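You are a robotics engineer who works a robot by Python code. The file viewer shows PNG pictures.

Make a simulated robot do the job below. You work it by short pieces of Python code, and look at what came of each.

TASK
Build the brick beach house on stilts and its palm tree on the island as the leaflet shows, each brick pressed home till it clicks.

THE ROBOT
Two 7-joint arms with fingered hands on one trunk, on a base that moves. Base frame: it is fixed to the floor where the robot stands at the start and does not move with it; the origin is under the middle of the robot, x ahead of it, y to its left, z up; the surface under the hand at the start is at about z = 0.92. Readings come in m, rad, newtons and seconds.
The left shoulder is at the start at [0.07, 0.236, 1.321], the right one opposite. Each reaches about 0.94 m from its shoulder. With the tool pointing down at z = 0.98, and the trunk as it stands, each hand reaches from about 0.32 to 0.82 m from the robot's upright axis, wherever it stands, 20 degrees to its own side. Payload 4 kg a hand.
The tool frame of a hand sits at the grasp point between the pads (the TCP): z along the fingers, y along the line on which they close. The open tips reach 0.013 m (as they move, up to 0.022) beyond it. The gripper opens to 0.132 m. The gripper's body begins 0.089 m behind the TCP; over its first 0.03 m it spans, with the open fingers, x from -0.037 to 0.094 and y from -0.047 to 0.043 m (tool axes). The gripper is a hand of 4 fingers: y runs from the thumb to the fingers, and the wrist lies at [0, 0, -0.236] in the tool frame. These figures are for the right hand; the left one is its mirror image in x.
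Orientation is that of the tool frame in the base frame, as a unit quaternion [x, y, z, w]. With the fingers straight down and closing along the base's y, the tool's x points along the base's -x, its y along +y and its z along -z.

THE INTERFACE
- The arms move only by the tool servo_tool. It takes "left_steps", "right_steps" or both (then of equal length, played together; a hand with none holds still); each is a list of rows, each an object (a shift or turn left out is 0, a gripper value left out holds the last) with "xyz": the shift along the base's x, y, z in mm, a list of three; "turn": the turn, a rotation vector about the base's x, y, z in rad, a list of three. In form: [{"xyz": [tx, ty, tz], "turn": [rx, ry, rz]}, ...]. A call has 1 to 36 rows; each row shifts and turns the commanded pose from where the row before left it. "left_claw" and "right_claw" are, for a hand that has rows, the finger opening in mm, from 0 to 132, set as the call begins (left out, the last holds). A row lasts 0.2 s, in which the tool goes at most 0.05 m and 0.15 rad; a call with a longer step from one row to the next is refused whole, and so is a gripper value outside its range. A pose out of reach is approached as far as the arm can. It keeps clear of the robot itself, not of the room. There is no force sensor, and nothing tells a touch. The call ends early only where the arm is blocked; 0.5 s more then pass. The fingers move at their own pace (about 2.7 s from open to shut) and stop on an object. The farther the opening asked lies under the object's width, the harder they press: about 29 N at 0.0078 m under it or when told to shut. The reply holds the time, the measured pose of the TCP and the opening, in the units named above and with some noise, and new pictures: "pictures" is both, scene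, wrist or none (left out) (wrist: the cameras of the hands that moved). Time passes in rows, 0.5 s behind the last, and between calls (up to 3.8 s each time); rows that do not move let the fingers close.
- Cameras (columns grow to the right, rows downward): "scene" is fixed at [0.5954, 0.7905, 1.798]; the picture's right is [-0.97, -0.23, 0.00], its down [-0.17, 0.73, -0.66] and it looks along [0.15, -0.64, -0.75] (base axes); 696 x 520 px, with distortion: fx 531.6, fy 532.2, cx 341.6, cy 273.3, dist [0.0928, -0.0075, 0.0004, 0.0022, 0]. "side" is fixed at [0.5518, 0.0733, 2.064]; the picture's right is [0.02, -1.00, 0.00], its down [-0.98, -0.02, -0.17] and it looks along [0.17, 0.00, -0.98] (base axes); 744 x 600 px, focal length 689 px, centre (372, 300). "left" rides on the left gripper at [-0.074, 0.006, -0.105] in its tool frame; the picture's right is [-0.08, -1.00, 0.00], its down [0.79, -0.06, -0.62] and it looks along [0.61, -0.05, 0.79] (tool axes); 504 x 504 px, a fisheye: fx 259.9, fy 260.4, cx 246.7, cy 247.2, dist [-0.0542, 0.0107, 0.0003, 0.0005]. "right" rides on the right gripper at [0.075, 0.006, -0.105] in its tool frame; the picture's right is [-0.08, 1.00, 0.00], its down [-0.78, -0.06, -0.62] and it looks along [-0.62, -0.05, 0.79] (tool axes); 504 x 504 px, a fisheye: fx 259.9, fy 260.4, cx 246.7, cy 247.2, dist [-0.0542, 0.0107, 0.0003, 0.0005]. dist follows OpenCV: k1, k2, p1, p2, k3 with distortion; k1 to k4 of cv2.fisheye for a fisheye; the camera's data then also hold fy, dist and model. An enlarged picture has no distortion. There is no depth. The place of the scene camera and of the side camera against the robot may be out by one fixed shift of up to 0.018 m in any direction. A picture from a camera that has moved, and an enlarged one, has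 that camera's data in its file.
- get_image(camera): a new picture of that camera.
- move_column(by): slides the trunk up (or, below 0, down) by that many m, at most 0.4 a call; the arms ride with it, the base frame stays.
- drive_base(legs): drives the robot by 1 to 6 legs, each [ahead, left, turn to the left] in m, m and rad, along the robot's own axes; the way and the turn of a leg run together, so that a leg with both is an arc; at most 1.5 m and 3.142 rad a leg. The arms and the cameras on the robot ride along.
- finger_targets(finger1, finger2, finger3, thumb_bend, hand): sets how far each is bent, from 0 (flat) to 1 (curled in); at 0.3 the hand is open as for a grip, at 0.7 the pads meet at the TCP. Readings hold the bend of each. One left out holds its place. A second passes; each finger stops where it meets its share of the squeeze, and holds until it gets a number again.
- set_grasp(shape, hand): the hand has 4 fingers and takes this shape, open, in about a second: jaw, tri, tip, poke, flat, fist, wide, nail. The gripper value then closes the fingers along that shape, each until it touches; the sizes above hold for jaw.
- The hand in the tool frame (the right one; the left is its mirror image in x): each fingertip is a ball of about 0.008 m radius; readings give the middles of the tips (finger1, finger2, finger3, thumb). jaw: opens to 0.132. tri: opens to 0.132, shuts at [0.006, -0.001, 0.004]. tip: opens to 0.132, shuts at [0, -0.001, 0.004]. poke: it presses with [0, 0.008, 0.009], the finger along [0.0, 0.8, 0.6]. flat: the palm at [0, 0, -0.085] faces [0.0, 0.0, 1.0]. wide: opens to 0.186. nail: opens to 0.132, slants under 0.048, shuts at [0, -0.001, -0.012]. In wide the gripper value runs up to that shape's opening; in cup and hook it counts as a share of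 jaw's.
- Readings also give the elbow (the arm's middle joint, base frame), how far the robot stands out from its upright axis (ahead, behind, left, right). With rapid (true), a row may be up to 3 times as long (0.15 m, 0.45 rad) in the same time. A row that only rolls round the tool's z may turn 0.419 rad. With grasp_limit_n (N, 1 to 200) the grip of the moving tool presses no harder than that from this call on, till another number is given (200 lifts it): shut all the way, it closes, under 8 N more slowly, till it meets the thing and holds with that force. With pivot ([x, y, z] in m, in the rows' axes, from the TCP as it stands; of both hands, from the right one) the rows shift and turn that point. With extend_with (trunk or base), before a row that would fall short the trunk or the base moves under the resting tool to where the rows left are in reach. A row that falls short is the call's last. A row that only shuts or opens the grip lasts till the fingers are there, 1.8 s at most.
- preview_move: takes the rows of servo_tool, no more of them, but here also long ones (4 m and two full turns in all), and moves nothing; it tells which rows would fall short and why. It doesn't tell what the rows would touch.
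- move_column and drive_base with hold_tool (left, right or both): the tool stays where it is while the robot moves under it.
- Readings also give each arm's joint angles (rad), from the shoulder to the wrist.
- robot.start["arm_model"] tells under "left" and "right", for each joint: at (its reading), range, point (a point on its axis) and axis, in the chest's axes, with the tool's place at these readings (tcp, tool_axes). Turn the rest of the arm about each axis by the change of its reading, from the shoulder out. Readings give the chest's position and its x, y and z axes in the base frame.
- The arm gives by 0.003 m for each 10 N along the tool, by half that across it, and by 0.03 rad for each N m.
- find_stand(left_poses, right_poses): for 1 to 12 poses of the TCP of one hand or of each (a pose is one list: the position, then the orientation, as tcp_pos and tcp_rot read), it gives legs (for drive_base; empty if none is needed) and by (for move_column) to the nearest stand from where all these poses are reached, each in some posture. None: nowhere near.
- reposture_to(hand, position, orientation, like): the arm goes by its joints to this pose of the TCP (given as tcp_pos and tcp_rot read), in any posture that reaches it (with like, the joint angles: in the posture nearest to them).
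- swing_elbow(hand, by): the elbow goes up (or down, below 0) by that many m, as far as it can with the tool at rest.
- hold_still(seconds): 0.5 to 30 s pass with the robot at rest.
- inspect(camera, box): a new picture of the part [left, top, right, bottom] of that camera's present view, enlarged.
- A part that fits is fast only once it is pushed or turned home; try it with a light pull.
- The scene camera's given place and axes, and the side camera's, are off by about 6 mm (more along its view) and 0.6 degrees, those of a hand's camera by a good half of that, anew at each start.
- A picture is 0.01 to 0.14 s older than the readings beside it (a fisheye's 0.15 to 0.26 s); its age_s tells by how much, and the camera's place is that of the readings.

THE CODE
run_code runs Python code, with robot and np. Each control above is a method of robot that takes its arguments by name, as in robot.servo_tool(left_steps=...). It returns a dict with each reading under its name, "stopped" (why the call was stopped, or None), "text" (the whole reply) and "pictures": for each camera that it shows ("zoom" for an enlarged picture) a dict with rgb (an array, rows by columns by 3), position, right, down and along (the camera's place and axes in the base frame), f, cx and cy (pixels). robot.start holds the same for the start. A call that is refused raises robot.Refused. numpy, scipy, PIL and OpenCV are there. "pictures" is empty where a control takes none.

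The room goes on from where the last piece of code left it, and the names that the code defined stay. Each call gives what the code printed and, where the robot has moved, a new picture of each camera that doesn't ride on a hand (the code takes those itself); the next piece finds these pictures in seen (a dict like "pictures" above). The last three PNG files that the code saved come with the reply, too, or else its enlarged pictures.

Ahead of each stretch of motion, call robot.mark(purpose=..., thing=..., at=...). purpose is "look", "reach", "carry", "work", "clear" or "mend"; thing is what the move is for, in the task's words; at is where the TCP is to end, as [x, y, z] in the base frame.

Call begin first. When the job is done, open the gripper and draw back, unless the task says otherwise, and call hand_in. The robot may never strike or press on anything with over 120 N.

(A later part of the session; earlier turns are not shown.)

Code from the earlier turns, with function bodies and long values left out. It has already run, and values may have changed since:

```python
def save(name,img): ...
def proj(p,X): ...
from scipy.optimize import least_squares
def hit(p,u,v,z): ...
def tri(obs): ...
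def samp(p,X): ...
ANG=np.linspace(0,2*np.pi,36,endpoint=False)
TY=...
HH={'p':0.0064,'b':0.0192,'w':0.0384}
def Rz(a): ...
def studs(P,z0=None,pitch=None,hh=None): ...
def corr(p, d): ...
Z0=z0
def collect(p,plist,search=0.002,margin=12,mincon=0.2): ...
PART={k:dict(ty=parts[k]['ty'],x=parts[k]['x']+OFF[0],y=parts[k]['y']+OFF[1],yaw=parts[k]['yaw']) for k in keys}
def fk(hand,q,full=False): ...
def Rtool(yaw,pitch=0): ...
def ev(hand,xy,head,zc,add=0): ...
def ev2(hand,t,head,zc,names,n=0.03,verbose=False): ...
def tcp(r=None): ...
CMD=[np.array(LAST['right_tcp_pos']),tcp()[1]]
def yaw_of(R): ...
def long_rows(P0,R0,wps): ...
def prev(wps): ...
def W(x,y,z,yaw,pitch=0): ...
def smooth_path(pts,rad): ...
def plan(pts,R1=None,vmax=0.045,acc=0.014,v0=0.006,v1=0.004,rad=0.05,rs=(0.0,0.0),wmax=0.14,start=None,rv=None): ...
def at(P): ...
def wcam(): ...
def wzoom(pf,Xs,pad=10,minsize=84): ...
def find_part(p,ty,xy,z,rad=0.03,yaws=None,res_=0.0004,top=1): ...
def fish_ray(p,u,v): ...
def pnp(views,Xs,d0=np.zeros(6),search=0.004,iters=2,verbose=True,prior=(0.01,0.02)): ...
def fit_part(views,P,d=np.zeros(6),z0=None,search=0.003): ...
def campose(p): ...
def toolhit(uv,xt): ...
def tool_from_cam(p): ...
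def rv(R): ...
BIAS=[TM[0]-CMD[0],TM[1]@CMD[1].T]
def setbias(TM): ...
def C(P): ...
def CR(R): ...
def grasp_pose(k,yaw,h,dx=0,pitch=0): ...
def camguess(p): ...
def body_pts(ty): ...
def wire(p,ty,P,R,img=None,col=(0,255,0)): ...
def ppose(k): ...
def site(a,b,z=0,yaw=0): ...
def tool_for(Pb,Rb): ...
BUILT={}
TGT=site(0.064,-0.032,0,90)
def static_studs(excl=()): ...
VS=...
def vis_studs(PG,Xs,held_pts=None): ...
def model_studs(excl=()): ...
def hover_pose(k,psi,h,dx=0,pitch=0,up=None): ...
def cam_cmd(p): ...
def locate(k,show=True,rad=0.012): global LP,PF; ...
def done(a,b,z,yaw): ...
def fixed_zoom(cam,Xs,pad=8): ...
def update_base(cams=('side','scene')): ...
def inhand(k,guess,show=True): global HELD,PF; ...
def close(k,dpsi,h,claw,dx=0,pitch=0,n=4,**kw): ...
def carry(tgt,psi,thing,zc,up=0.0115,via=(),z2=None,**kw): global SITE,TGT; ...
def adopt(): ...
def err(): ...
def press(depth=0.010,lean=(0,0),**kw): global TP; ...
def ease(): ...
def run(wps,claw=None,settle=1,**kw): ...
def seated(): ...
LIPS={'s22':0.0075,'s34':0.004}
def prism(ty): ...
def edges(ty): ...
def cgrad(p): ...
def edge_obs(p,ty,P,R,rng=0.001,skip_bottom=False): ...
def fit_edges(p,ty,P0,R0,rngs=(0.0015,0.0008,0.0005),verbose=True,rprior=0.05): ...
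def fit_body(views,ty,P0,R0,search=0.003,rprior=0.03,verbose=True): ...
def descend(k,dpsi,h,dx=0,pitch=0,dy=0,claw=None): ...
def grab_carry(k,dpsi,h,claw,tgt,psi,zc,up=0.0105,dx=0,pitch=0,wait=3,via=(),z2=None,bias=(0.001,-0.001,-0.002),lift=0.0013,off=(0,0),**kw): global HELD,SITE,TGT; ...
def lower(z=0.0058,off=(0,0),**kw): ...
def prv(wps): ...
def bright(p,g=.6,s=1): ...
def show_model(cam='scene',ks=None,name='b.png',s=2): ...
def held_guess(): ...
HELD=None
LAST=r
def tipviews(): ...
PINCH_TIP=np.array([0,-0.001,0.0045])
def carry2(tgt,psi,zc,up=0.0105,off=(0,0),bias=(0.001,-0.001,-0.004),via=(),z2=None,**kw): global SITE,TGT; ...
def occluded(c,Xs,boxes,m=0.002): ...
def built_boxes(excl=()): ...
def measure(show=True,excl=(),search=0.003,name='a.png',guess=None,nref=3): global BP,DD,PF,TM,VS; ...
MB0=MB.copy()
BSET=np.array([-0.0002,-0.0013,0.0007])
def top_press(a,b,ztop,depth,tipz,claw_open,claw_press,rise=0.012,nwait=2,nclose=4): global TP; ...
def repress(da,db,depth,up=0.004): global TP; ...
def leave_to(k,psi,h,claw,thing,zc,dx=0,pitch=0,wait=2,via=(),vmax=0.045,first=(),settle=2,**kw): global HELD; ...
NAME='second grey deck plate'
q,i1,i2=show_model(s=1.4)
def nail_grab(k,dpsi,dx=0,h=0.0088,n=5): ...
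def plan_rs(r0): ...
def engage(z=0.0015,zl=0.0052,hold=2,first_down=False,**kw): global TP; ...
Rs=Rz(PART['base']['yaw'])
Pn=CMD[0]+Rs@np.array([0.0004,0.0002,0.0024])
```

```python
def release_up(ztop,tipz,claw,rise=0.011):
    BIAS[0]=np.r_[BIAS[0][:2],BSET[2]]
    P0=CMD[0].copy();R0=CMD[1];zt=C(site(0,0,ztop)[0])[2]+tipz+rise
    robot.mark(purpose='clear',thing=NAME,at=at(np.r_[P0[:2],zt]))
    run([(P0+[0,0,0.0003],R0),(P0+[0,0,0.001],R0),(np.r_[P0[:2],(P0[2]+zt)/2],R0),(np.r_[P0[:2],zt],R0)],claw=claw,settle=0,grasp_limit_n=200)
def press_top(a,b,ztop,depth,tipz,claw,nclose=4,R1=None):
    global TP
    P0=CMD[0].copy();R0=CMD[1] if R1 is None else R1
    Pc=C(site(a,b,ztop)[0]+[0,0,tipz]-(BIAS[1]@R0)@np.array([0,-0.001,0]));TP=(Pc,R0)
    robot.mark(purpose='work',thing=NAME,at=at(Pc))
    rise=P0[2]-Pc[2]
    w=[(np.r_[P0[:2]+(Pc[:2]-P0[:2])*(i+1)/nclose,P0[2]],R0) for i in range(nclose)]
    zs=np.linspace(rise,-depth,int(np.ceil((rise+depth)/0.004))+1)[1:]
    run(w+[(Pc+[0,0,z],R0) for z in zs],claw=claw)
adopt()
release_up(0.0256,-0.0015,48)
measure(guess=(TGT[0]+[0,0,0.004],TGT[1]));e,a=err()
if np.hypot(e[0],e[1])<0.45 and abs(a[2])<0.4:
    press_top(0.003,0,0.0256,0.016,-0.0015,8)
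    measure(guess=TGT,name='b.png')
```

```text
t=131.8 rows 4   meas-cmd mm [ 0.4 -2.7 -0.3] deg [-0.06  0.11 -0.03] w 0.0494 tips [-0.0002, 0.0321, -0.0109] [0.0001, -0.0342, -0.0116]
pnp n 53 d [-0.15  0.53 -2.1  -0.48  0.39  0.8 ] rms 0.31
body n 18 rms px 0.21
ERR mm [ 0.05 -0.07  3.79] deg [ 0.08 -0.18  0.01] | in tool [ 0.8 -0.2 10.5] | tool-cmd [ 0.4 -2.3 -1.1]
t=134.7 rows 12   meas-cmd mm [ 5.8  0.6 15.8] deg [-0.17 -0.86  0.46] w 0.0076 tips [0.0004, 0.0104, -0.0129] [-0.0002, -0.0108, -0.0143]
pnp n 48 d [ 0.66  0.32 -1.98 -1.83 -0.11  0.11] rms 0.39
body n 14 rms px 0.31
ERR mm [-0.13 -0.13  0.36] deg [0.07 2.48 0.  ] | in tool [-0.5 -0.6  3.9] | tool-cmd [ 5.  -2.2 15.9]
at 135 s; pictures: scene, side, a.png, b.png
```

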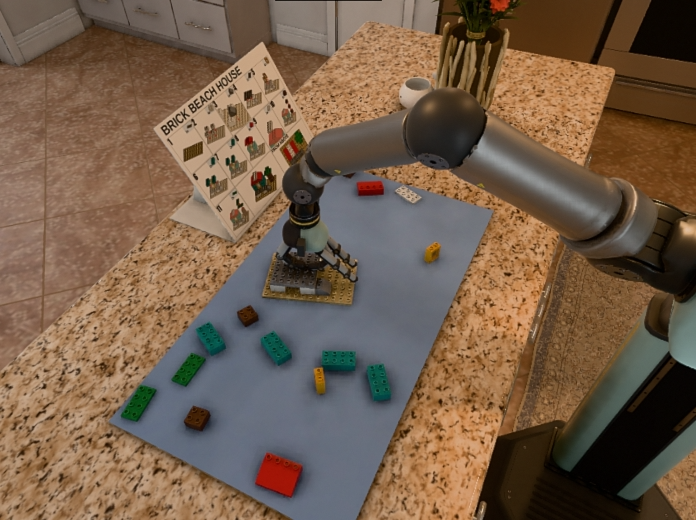

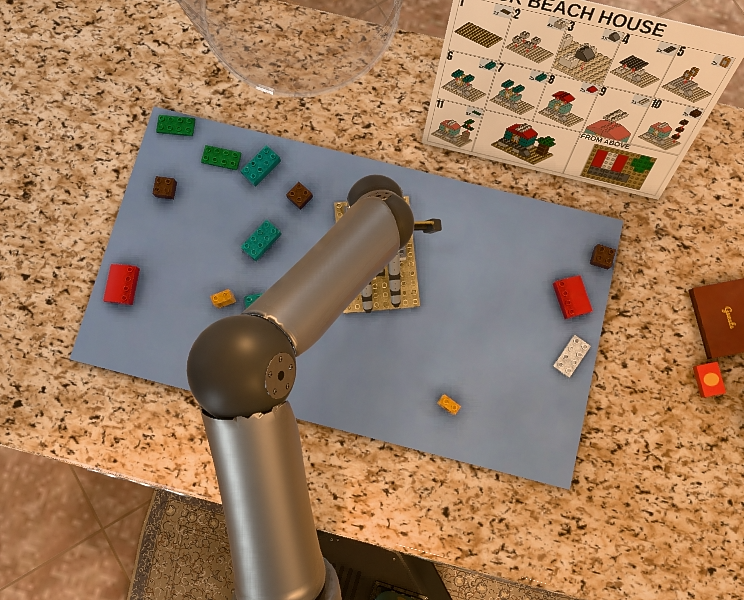

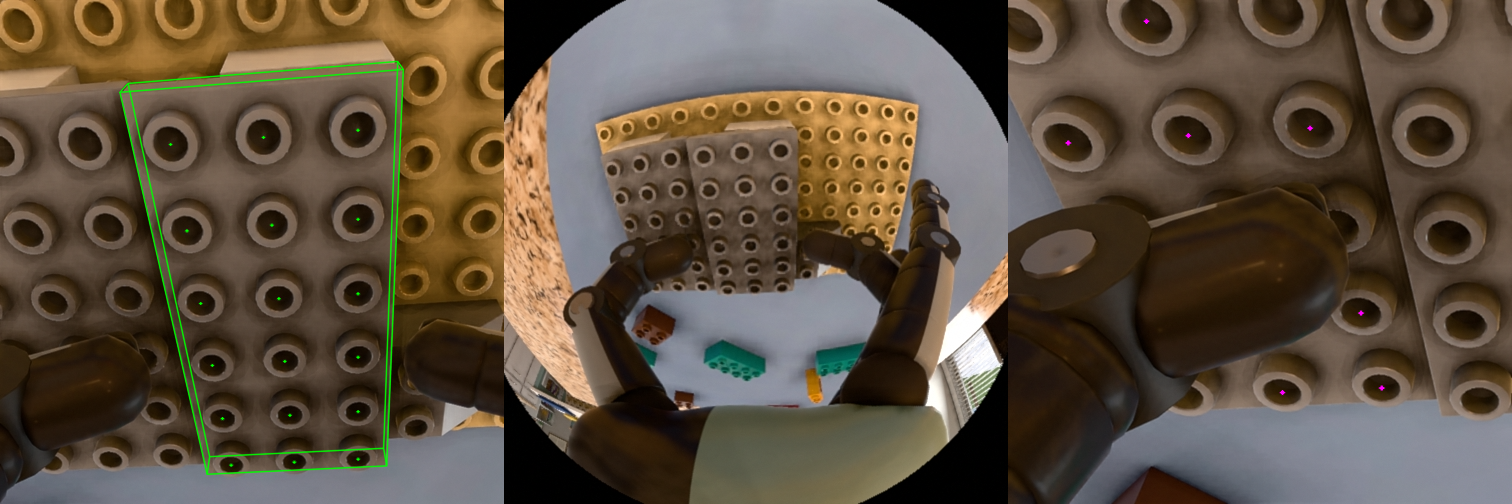

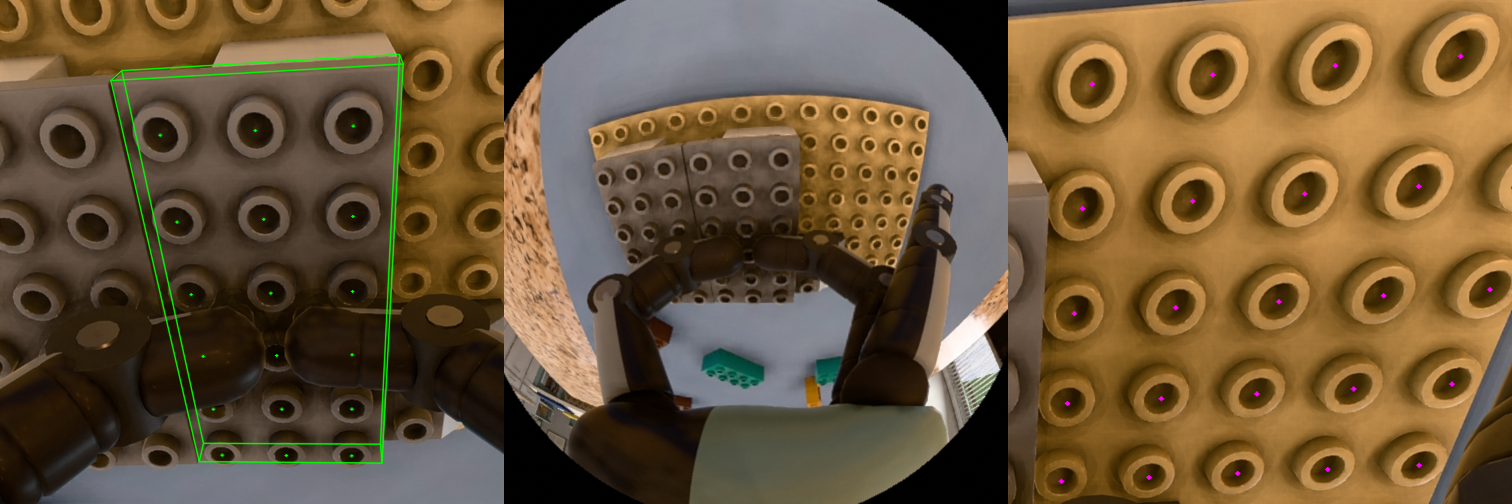

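```python
repress(-0.010,0,0.016,up=0.002)
measure(guess=TGT);print(LAST['right_fingertips'])
```

```text
t=137.0 rows 9   meas-cmd mm [-2.8 -1.4 12.6] deg [-0.29 -0.14 -0.03] w 0.0077 tips [-0.0001, 0.0062, -0.0163] [-0.0003, -0.007, -0.019]
pnp n 41 d [ 2.64 -1.   -1.92 -2.45  0.32  4.62] rms 0.36
body n 12 rms px 0.64
ERR mm [-0.01 -0.18  0.16] deg [ 0.09 -0.09  0.03] | in tool [ -0.8 -16.8   0.2] | tool-cmd [-1.  -3.5 11.9]
[[0.0222, 0.0892, -0.0008], [-0.0001, 0.0062, -0.0163], [-0.0233, 0.0886, -0.0008], [-0.0003, -0.007, -0.019]]
at 137 s; pictures: scene, side, a.png
```

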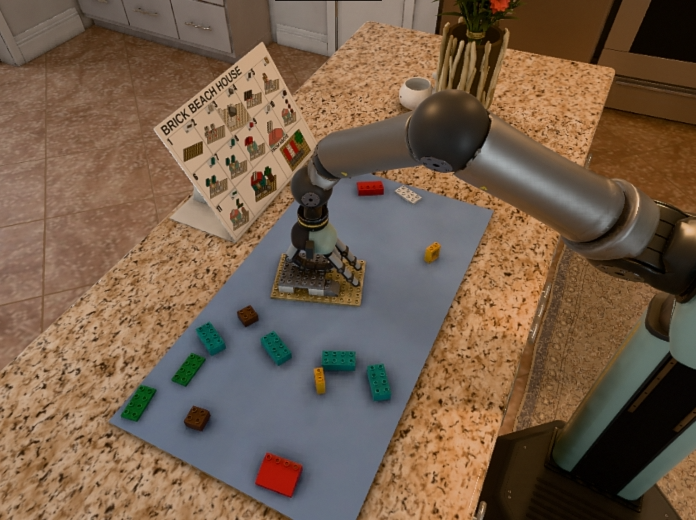

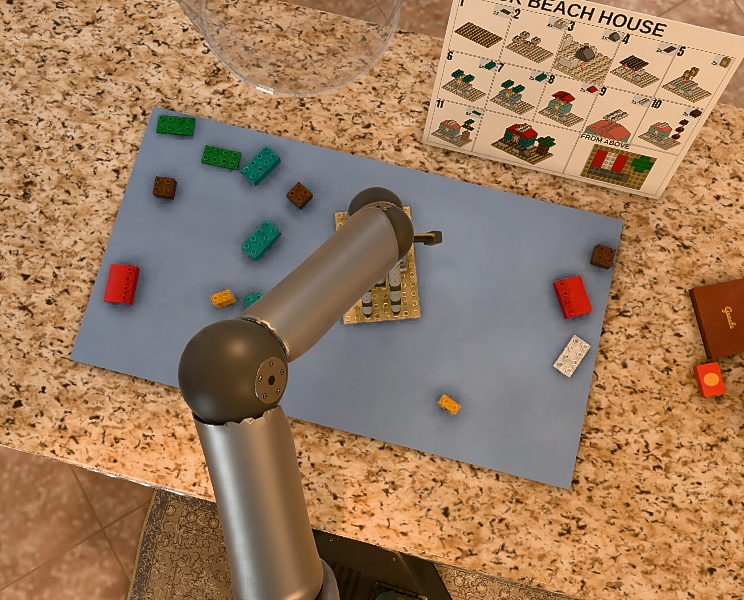

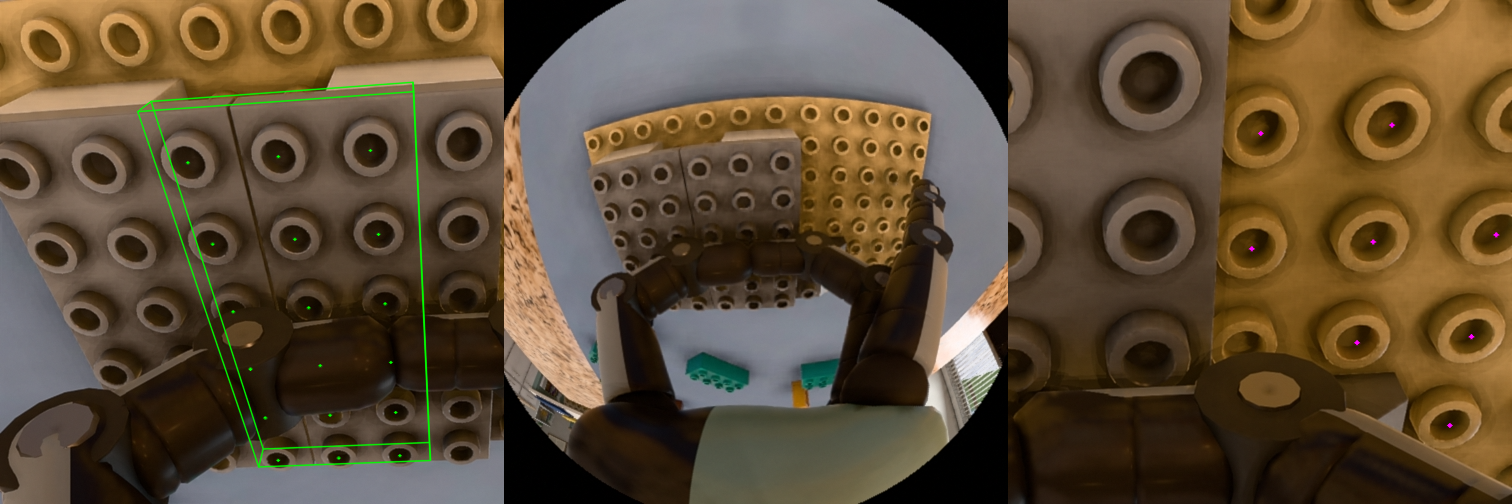

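```python
B=PART['base'];sh=Rz(B['yaw'])@np.array([-0.0175,0.0005,0]);B['x']+=sh[0];B['y']+=sh[1]
update_base(('side','scene'));update_base(('side','scene'));TGT=site(*SITE)
measure(guess=TGT);print(B)
```

```text
base n 81 moved mm [-1.37  0.2 ] deg -0.27 rms 3.48
base n 75 moved mm [-0.02  0.02] deg 0.0 rms 1.77
pnp n 41 d [-0.68 -0.39 -1.91 -3.3  -0.08 -0.21] rms 0.33
body n 14 rms px 0.73
ERR mm [-0.05 -0.1   0.02] deg [0.11 0.14 0.02] | in tool [-1.1 -0.8  0.1] | tool-cmd [-3.9 -3.  11.8]
{'ty': 'base', 'x': np.float64(0.8025903119383001), 'y': np.float64(0.06878654009842347), 'yaw': np.float64(0.10582269401018174)}
at 137 s; pictures: a.png
```

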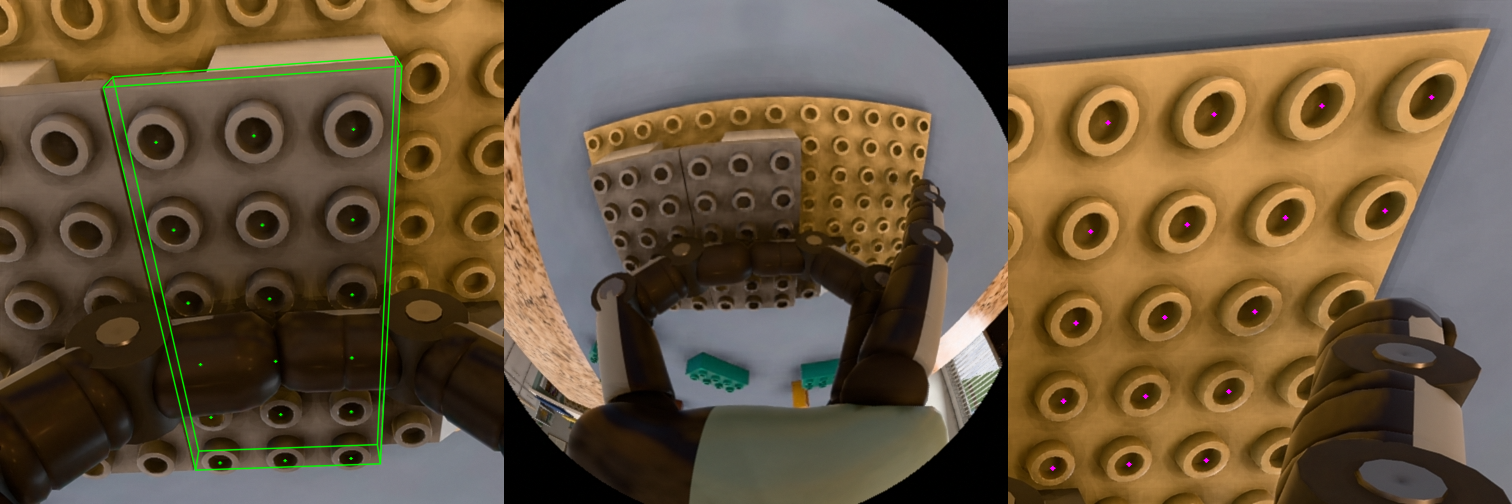

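```python
done(*SITE)
robot.mark(purpose='clear',thing=NAME,at=at(TP[0]+[0,0,0.03]))
run([(TP[0]+[0,0,z],TP[1]) for z in [-0.010,-0.003,0.004,0.016,0.032]],claw=30,settle=0)
NAME='first yellow window'
BIAS[0]=BSET.copy();BIAS[1]=np.eye(3);PINCH=PINCH_TIP.copy()
robot.mark(purpose='reach',thing=NAME,at=at(C(grasp_pose('Y2',PART['Y2']['yaw']+1.5*np.pi,0.0305)[0])))
LAST=robot.set_grasp(shape='tip',hand='right')
leave_to('Y2',PART['Y2']['yaw']+1.5*np.pi,0.0305,46,NAME,0.10,wait=0,r0=0.01,v0=0.012)
locate('Y2');update_base(('side',));print(LAST['right_elbow'],LAST['right_joint angles'])
q,i1,i2=show_model(s=1.4,ks=['D1','D2','S']);save('b.png',np.hstack([i1,i2]))
```

```text
t=138.5 rows 5   meas-cmd mm [ 2.1 -1.5 -0.4] deg [-0.22  0.11  0.13] w 0.0157 tips [-0.0003, 0.009, -0.0178] [-0.0006, -0.0153, -0.0187]
t=142.6 rows 13   meas-cmd mm [ 0.2 -0.6 -0.5] deg [-0.07  0.14  0.25] w 0.0444 tips [0.0002, 0.0302, 0.0056] [-0.0001, -0.0321, 0.0038]
body n 2 rms px 0.0
Y2 score 0.3 seen-map mm [-1.8  1.4 -0.5] yaw 0.01
base not seen
[0.5874, 0.2194, 1.4146] [-0.78, 2.363, -2.072, 2.295, 1.122, 0.321, -1.36]
Traceback (most recent call last):
  File "code74", line 10, in <module>
    q,i1,i2=show_model(s=1.4,ks=['D1','D2','S']);save('b.png',np.hstack([i1,i2]))
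            ~~~~~~~~~~^^^^^^^^^^^^^^^^^^^^^^^^^^
  File "code50", line 10, in show_model
    q=corr(p,d);B_=bright(q,.7,s);im=B_['rgb'].copy()
  File "code11", line 3, in corr
    q=dict(p);R=Rot.from_rotvec(d[3:6]).as_matrix()
                                ~^^^^^
TypeError: 'NoneType' object is not subscriptable
at 143 s; pictures: scene, side, a.png
```

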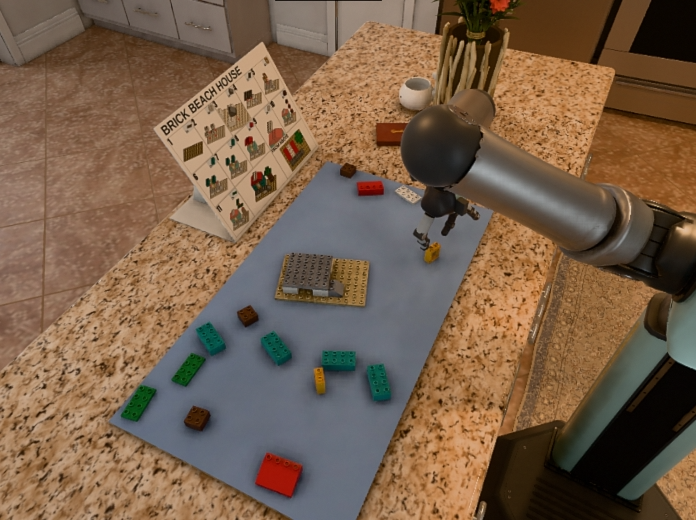

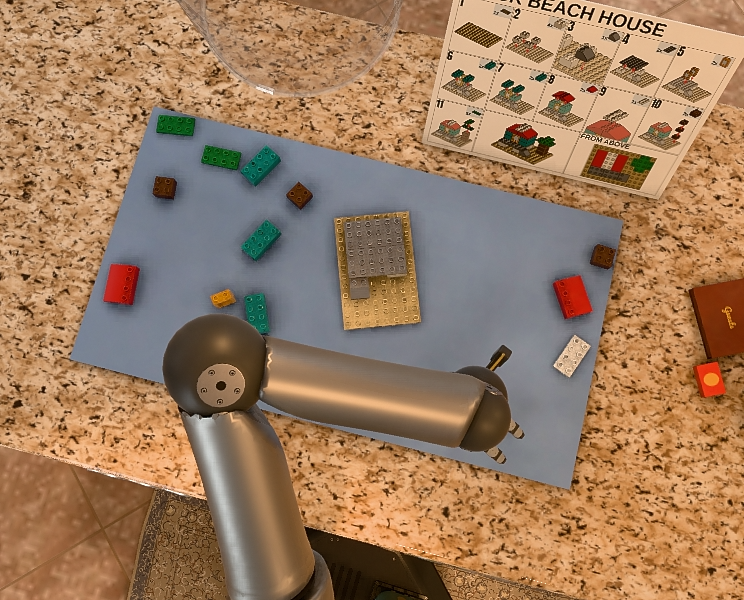

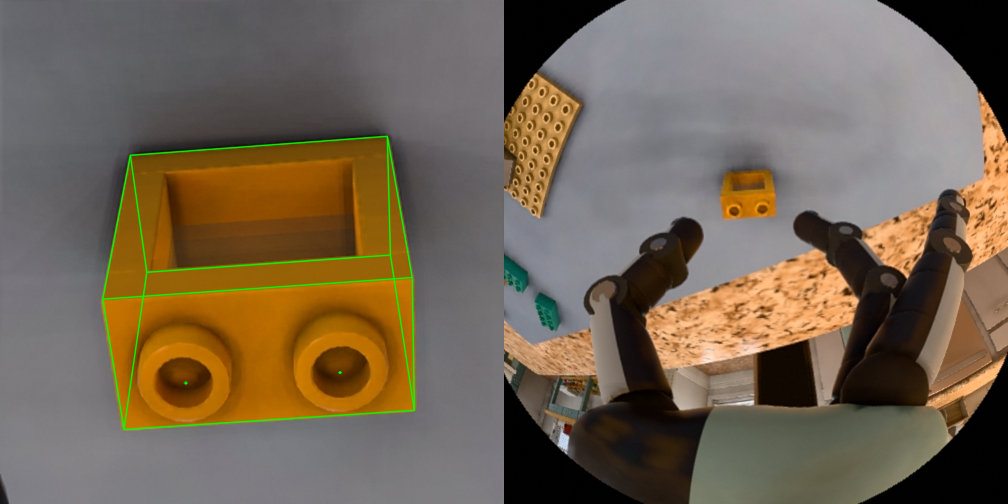

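```python
def refind_base(cam='side',rad=0.024):
    B=PART['base'];p=fixed_zoom(cam,studs(B),pad=22)
    S0=model_studs();S0=S0[~occluded(p['position'],S0,built_boxes(),m=0.0005)]
    c0=np.array([B['x'],B['y'],0]);L=(S0-c0)@Rz(B['yaw'])
    D=np.c_[np.cos(ANG[::4]),np.sin(ANG[::4]),np.zeros(9)];g=np.arange(-rad,rad+1e-9,0.001);best=(-1,)
    for dy in np.radians(np.arange(-2.1,2.2,0.7)):
        X=L@Rz(B['yaw']+dy).T+c0
        for gx in g:
            O=X[None]+np.c_[np.full(len(g),gx),g,np.zeros(len(g))][:,None]
            sc=np.clip(samp(p,O[:,:,None]+D*.0038)-samp(p,O[:,:,None]+D*.002),-.3,.3).mean((1,2))
            i=sc.argmax()
            if sc[i]>best[0]: best=(sc[i],gx,g[i],dy)
    print('coarse',np.round(best,4));B['x']+=best[1];B['y']+=best[2];B['yaw']+=best[3]
def update_base(cams=('side',)):
    B=PART['base'];views=[fixed_zoom(c,studs(B)) for c in cams]
    S0=model_studs();c0=np.array([B['x'],B['y'],0]);L=(S0-c0)@Rz(B['yaw'])
    obs=[]
    for p in views:
        vis=~occluded(p['position'],S0,built_boxes(),m=0.001)
        obs+=[(p,l,uv) for l,X in zip(L[vis],S0[vis]) for _,uv in collect(p,[[X]],search=0.004)]
    if len(obs)<6: print('base not seen');return False
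    s=least_squares(lambda v:np.concatenate([proj(p,Rz(v[2])@l+[v[0],v[1],0])-uv for p,l,uv in obs]),[B['x'],B['y'],B['yaw']],loss='soft_l1',f_scale=.5)
    print('base n',len(obs),'moved mm',((s.x[:2]-c0[:2])*1000).round(2),'deg',round(np.degrees(s.x[2]-B['yaw']),2),'rms',np.sqrt(np.mean(s.fun**2)).round(2))
    B.update(x=s.x[0],y=s.x[1],yaw=s.x[2]);return True
refind_base();update_base();print(PART['base'])
def check_built(ks,cam='scene'):
    pts=np.vstack([edges(BUILT[k][0]).reshape(-1,3)@site(*BUILT[k][1:])[1].T+site(*BUILT[k][1:])[0] for k in ks]+[studs(PART['base'])])
    views=[fixed_zoom(c,pts,pad=3) for c in ['scene','side']];qs=[]
    for p in views:
        S0=studs(PART['base']);S0=S0[~occluded(p['position'],S0,built_boxes(),m=0.001)]
        d,O=pnp([p],S0,np.zeros(6),search=0.003,prior=(0.001,0.001),verbose=False)
        qs.append(corr(p,d) if d is not None else p)
    for k in ks:
        P,R=site(*BUILT[k][1:]);out=[]
        for X in body_pts(BUILT[k][0])@R.T+P:
            uv=[]
            for q in qs:
                if occluded(q['position'],X[None],built_boxes(excl=[k]),m=0.0005)[0]: continue
                c=collect(q,[[X]],search=0.002)
                if c: uv.append((q,*c[0][1]))
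            if len(uv)==2: out.append((tri(uv)[0]-X)*1000)
        if out: out=np.array(out);print(k,'n',len(out),'dz min/max',out[:,2].min().round(2),out[:,2].max().round(2),'mean',out.mean(0).round(2))
        else: print(k,'not seen in both')
    return qs
qs=check_built(['D1','D2','S']);save('b.png',bright(qs[0],.7,2)['rgb'])
```

```text
coarse [ 0.2962 -0.009   0.      0.0122]
base n 88 moved mm [-0.06  0.17] deg -0.14 rms 0.12
{'ty': 'base', 'x': np.float64(0.7935348260816188), 'y': np.float64(0.0689593978449434), 'yaw': np.float64(0.11550938580984466)}
D1 n 18 dz min/max -0.07 0.07 mean [-0.01  0.02  0.01]
D2 n 18 dz min/max -0.07 0.06 mean [-0.08 -0.    0.  ]
S n 2 dz min/max -0.06 -0.01 mean [-0.03 -0.01 -0.03]
at 143 s; pictures: b.png
```

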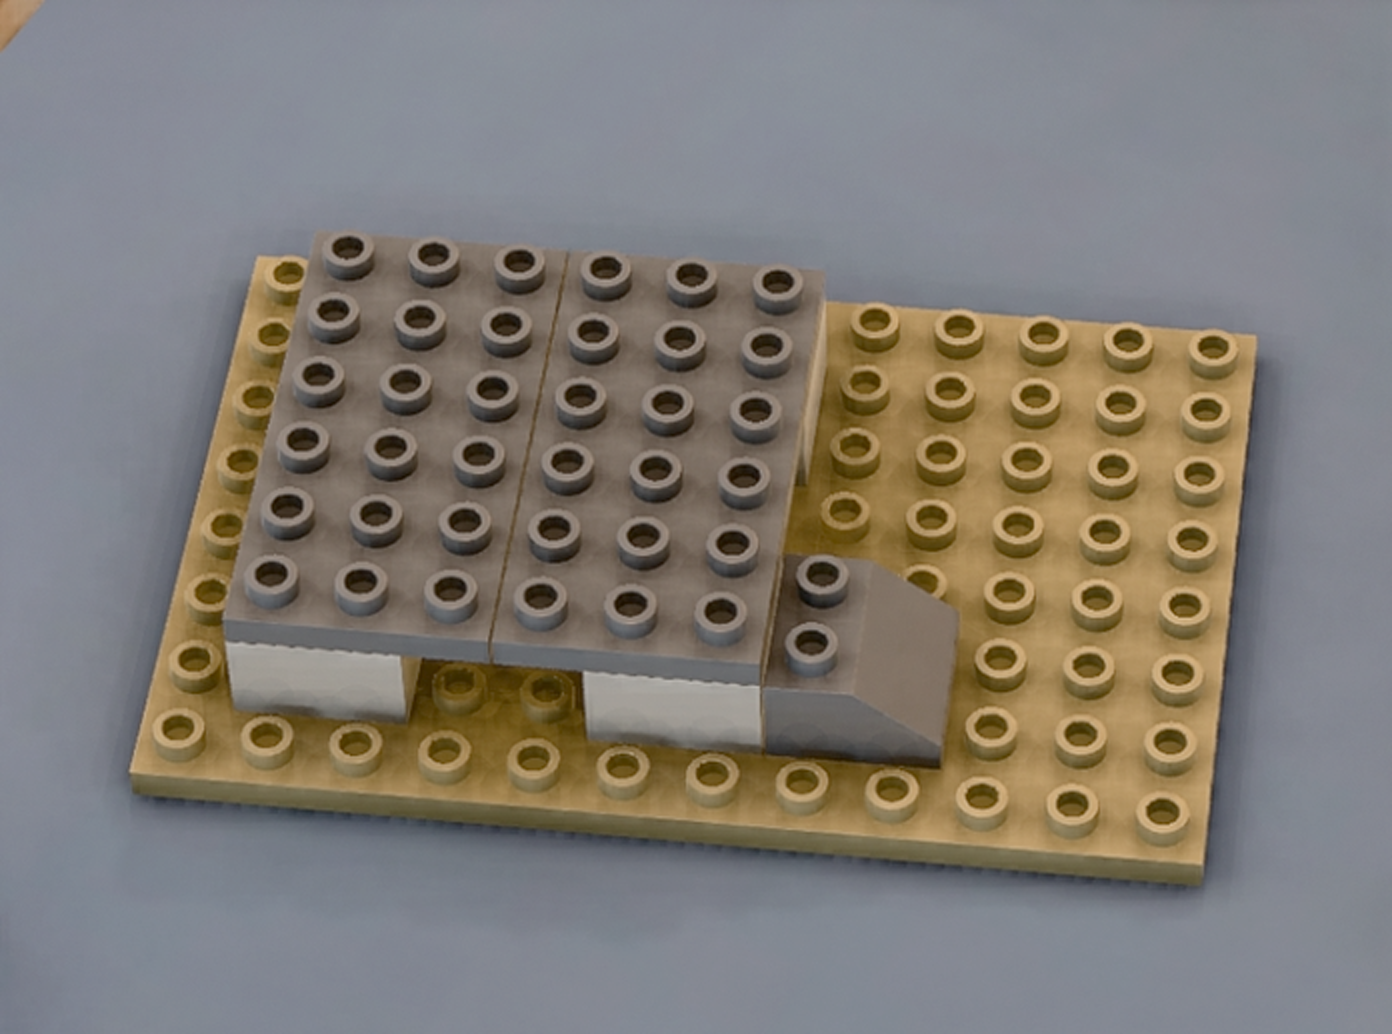

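```python
def grab_carry(k,dpsi,h,claw,tgt,psi,zc,up=0.0105,dx=0,pitch=0,wait=3,via=(),z2=None,lift=0.0013,off=(0,0),r0=0.03,**kw):
    global TGT,SITE,HELD
    G,GR=grasp_pose(k,PART[k]['yaw']+dpsi,h,dx,pitch)
    Pn=C(G)
    if np.linalg.norm(Pn-CMD[0])<0.0003: Pn=CMD[0]+[0,0,0.0003]
    Rn=BIAS[1]@CMD[1];Pb,Rb=ppose(k)
    HELD=dict(k=k,ty=PART[k]['ty'],P=Rn.T@(Pb+[0,0,lift]-(Pn+BIAS[0])),R=Rn.T@Rb)
    old=[BIAS[0].copy(),BIAS[1].copy()];BIAS[0]=BSET.copy();BIAS[1]=np.eye(3)
    a,b,z=tgt
    best=min([0,90,180,270],key=lambda y:abs((np.degrees(yaw_of(site(a,b,z,y)[1]@HELD['R'].T))-psi+180)%360-180))
    SITE=(a,b,z,best);TGT=site(*SITE)
    T,TR=tool_for(site(a+off[0],b+off[1],z+up)[0],TGT[1]);print('site',SITE,'tool yaw',round(np.degrees(yaw_of(TR)),1))
    z2=max(C(T)[2]+0.025,Z0+(z2 or zc));kw.setdefault('v1',0.002)
    w=[(Pn,CMD[1])]*wait+plan([np.r_[Pn[:2],Z0+zc]]+list(via)+[np.r_[C(T)[:2],z2],C(T)],CR(TR),rs=(r0,kw.pop('r1',0.035)),rad=kw.pop('rad',0.04),start=(Pn,CMD[1]),**kw)
    robot.mark(purpose='carry',thing=NAME,at=at(C(tool_for(*TGT)[0])))
    try: return run(w,claw=claw,settle=2)
    except (RuntimeError,AssertionError):
        BIAS[0],BIAS[1]=old;raise
MB=MB0.copy()
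if descend('Y2',1.5*np.pi,0.0305):
    grab_carry('Y2',1.5*np.pi,0.0305,20,(0.032,0.008,0.0256),96,0.09,z2=0.10,rad=0.03)
    measure(search=0.004)
```

```text
t=143.7 rows 5   meas-cmd mm [-0.3 -1.3 -0.4] deg [-0.13  0.16 -0.19] w 0.0444 tips [0.0002, 0.0302, 0.0056] [-0.0001, -0.0321, 0.0038]
body n 2 rms px 0.01
Y2 score 0.3 seen-map mm [ 0.6 -0.4 -1.5] yaw -0.07
site (0.032, 0.008, 0.0256, 180) tool yaw 96.4
t=147.4 rows 17   meas-cmd mm [-0.8 -1.4  1.2] deg [0.06 0.17 0.07] w 0.029 tips [0.0004, 0.0199, 0.0042] [-0.0003, -0.0219, 0.0016]
pnp n 53 d [ 0.61  0.95 -2.17  0.18  1.57 -0.36] rms 0.32
body n 2 rms px 0.01
ERR mm [-0.01 -1.56 13.37] deg [ 1.27 -0.11  0.24] | in tool [-0.4 -1.3 31. ] | tool-cmd [-0.2 -3.   0.7]
at 147 s; pictures: scene, side, a.png
```

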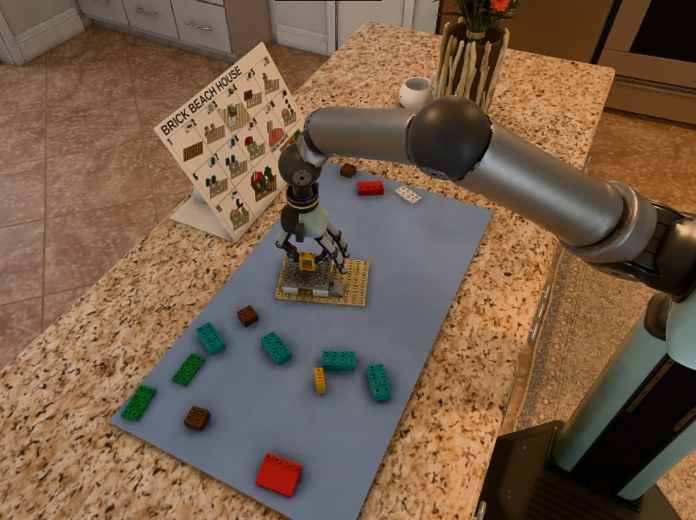

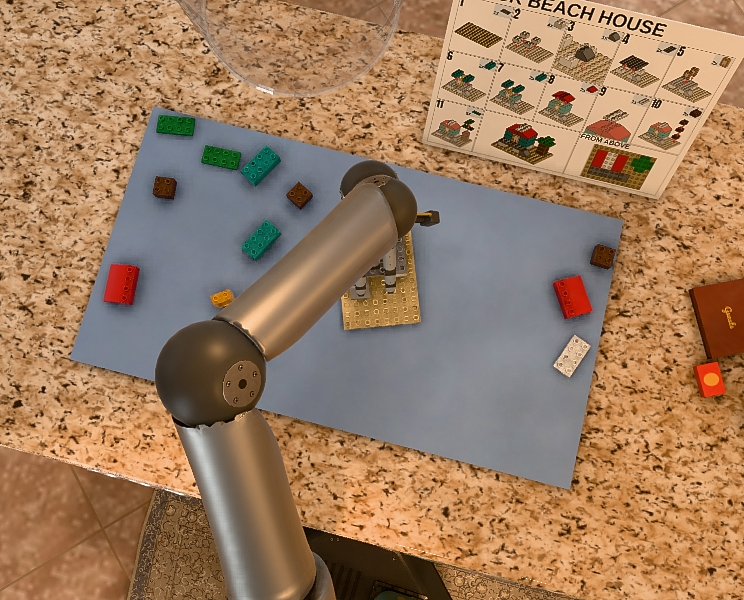

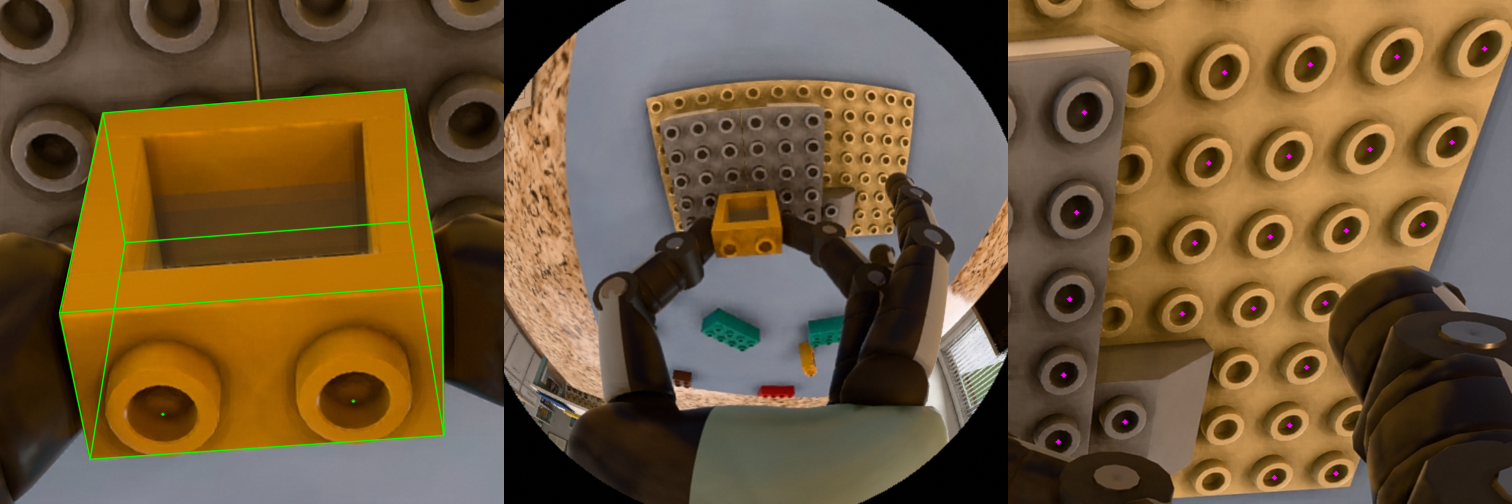

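```python
lower(0.0058);e,a=err()
engage(z=0.002,hold=2 if np.hypot(e[0],e[1])>0.3 else 0);
```

```text
t=148.3 rows 3   meas-cmd mm [-0.1 -1.5  0.5] deg [-0.14  0.45 -0.18] w 0.029 tips [0.0004, 0.0199, 0.0042] [-0.0003, -0.0219, 0.0016]
pnp n 43 d [-0.32 -0.49 -2.56 -0.75  1.88 -0.18] rms 0.31
body n 2 rms px 0.0
ERR mm [ 0.33 -0.65  6.2 ] deg [-0.19  0.09 -0.36] | in tool [-0.4 -1.3 31.1] | tool-cmd [ 0.2 -3.5  1.1]
t=149.4 rows 5   meas-cmd mm [ 0.1 -1.1  1.2] deg [-0.41  0.43 -0.05] w 0.0291 tips [0.0004, 0.0199, 0.0042] [-0.0003, -0.0219, 0.0016]
pnp n 42 d [ 0.78  0.9  -2.46 -1.31 -0.38  1.59] rms 0.34
body n 2 rms px 0.0
ERR mm [0.01 0.5  2.61] deg [-1.    0.04  0.08] | in tool [ 0.  -1.4 30.8] | tool-cmd [ 0.1 -2.4  1.4]
at 149 s; pictures: scene, side, a.png
```

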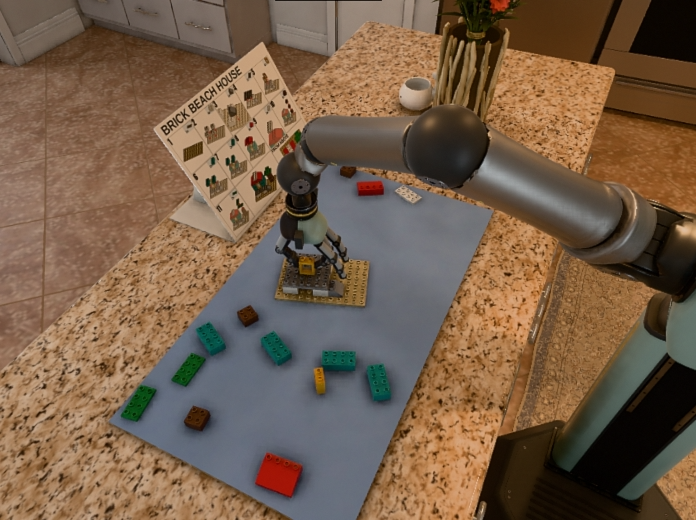

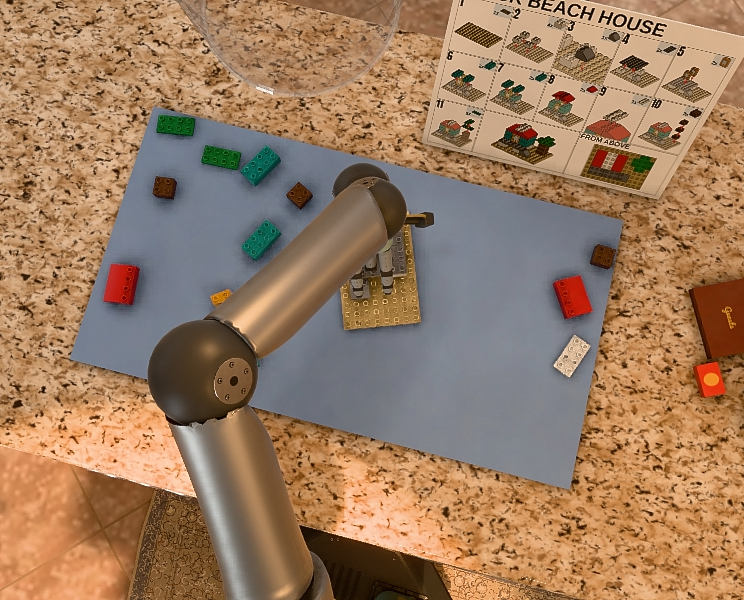

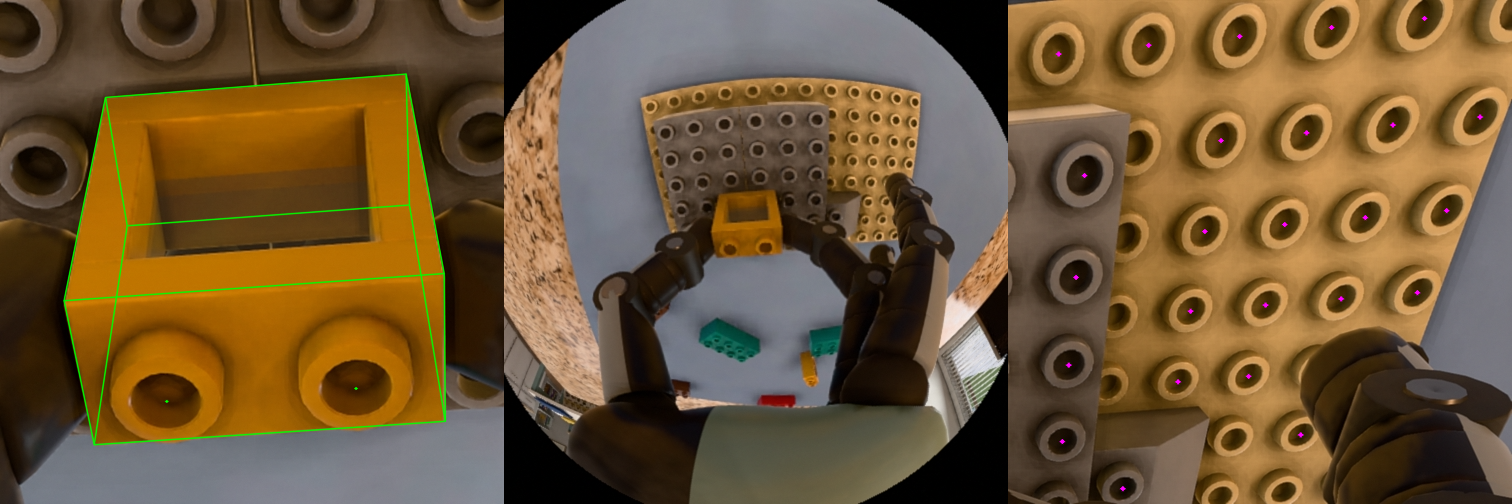

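```python
press(0.0075,lean=(0,0.0003));
def at_target():
    q=corr(VS[0],DD);out=[]
    for b in body_pts(HELD['ty']):
        X=TGT[0]+TGT[1]@b;c=collect(q,[[X]],search=0.003)
        if c: out.append(Rz(PART['base']['yaw']).T@(hit(q,*c[0][1],X[2])-X)*1000)
    print('studs vs seated (mm, in plane):',np.round(out,2)[:,:2].tolist());return np.abs(out).max()
at_target()
```

```text
t=150.5 rows 5   meas-cmd mm [ 0.6 -0.2  7.4] deg [-0.17  0.02  0.2 ] w 0.0296 tips [0.0004, 0.0199, 0.0042] [-0.0003, -0.0219, 0.0016]
pnp n 39 d [ 0.38  0.42 -2.2  -1.04  1.24  0.02] rms 0.35
body n 2 rms px 0.02
ERR mm [-0.04  0.42 -0.64] deg [0.12 0.04 0.13] | in tool [ 0.1 -1.1 29.9] | tool-cmd [ 0.1 -2.3  7.4]
studs vs seated (mm, in plane): [[-0.1, -0.04], [-0.04, -0.08]]
at 151 s; pictures: scene, side, a.png
```

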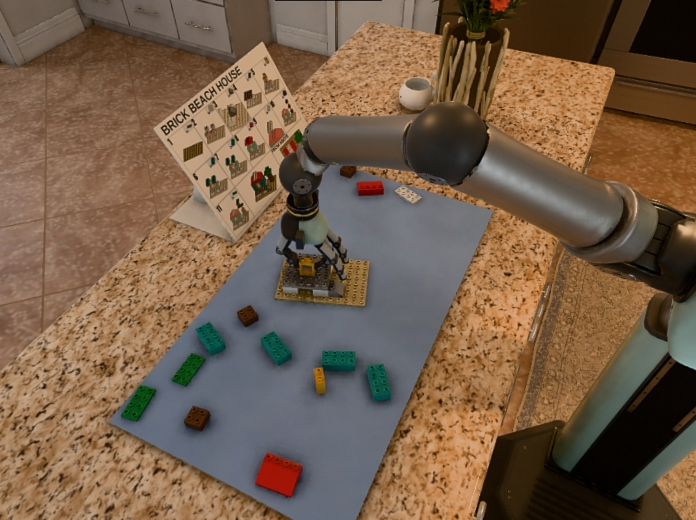

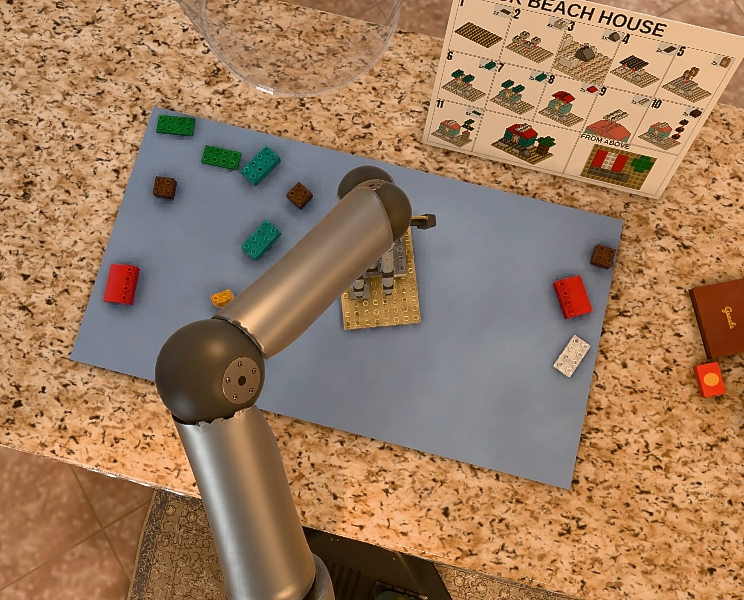

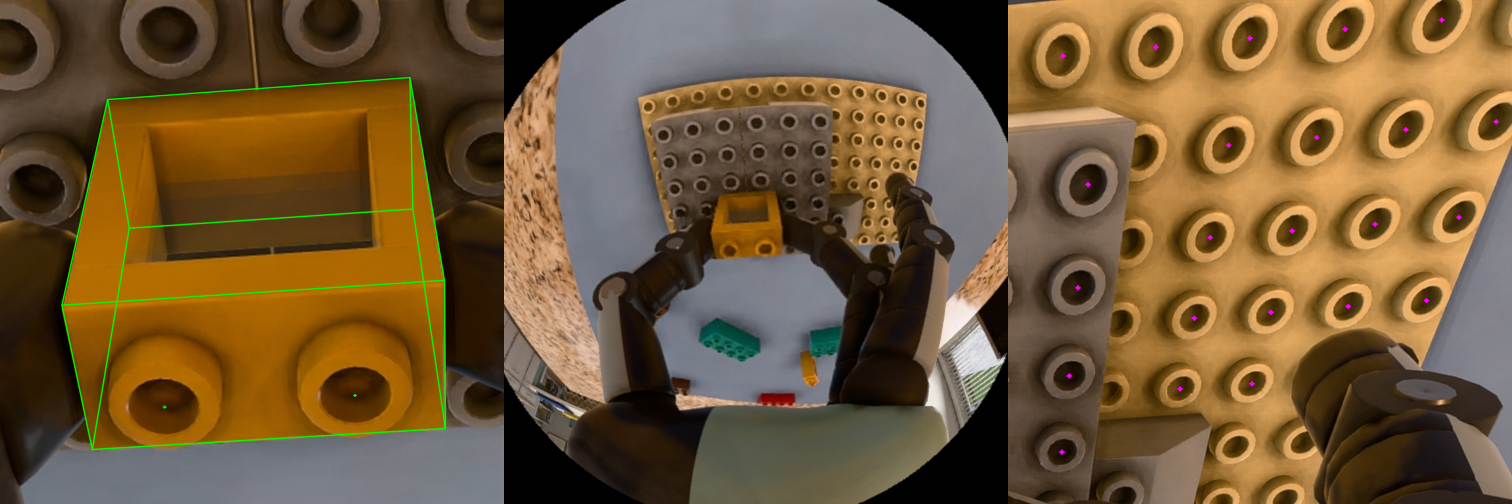

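```python
CLR=0.0002
def prism(ty):
    nx,ny=TY[ty]['n'];a,b,h=nx*.008-CLR,ny*.008-CLR,HH[TY[ty]['h']]
    prof=[(-b,0),(b,0),(b,h),(b-0.016+CLR,h),(-b,LIPS[ty])] if ty[0]=='s' else [(-b,0),(b,0),(b,h),(-b,h)]
    n=len(prof);N=[]
    for i in range(n):
        d=np.subtract(prof[(i+1)%n],prof[i]);v=np.array([0,d[1],-d[0]]);N.append(v/np.linalg.norm(v))
    E=[]
    for i,(y,z) in enumerate(prof):
        y2,z2=prof[(i+1)%n]
        E+=[((-a,y,z),(a,y,z),N[i-1],N[i]),((-a,y,z),(-a,y2,z2),N[i],(-1,0,0)),((a,y,z),(a,y2,z2),N[i],(1,0,0))]
    return np.array(E,float)
measure(show=False)
ease();done(*SITE)
NAME='second yellow window';BIAS[0]=BSET.copy();BIAS[1]=np.eye(3)
leave_to('Y1',PART['Y1']['yaw']+np.pi/2,0.031,45,NAME,0.11,rad=0.02,z2=Z0+0.1)
locate('Y1');update_base(('side','scene'));print(LAST['right_elbow'],LAST['right_joint angles'])
```

```text
pnp n 39 d [ 0.38  0.42 -2.21 -1.05  1.24  0.02] rms 0.35
body n 2 rms px 0.02
ERR mm [-0.08  0.    0.03] deg [0.26 0.03 0.12] | in tool [ 0.5 -1.  29.2] | tool-cmd [ 0.1 -2.3  7.4]
t=151.2 rows 3   meas-cmd mm [ 0.7 -0.1  1.9] deg [-0.02  0.19  0.2 ] w 0.0294 tips [0.0004, 0.0199, 0.0042] [-0.0003, -0.0219, 0.0016]
t=158.0 rows 18   meas-cmd mm [ 1.5 -0.5 -0.3] deg [-0.16  0.2   0.16] w 0.0447 tips [0.0, 0.0301, 0.0054] [0.0001, -0.0329, 0.0056]
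body n 2 rms px 0.0
Y1 score 0.3 seen-map mm [-1.5 -0.5 -0.1] yaw 0.0
base n 109 moved mm [-0.15  0.03] deg 0.01 rms 0.15
[0.6009, 0.078, 1.3965] [0.065, 2.068, -0.407, 1.751, -1.154, 0.431, 1.051]
at 158 s; pictures: scene, side, a.png
```

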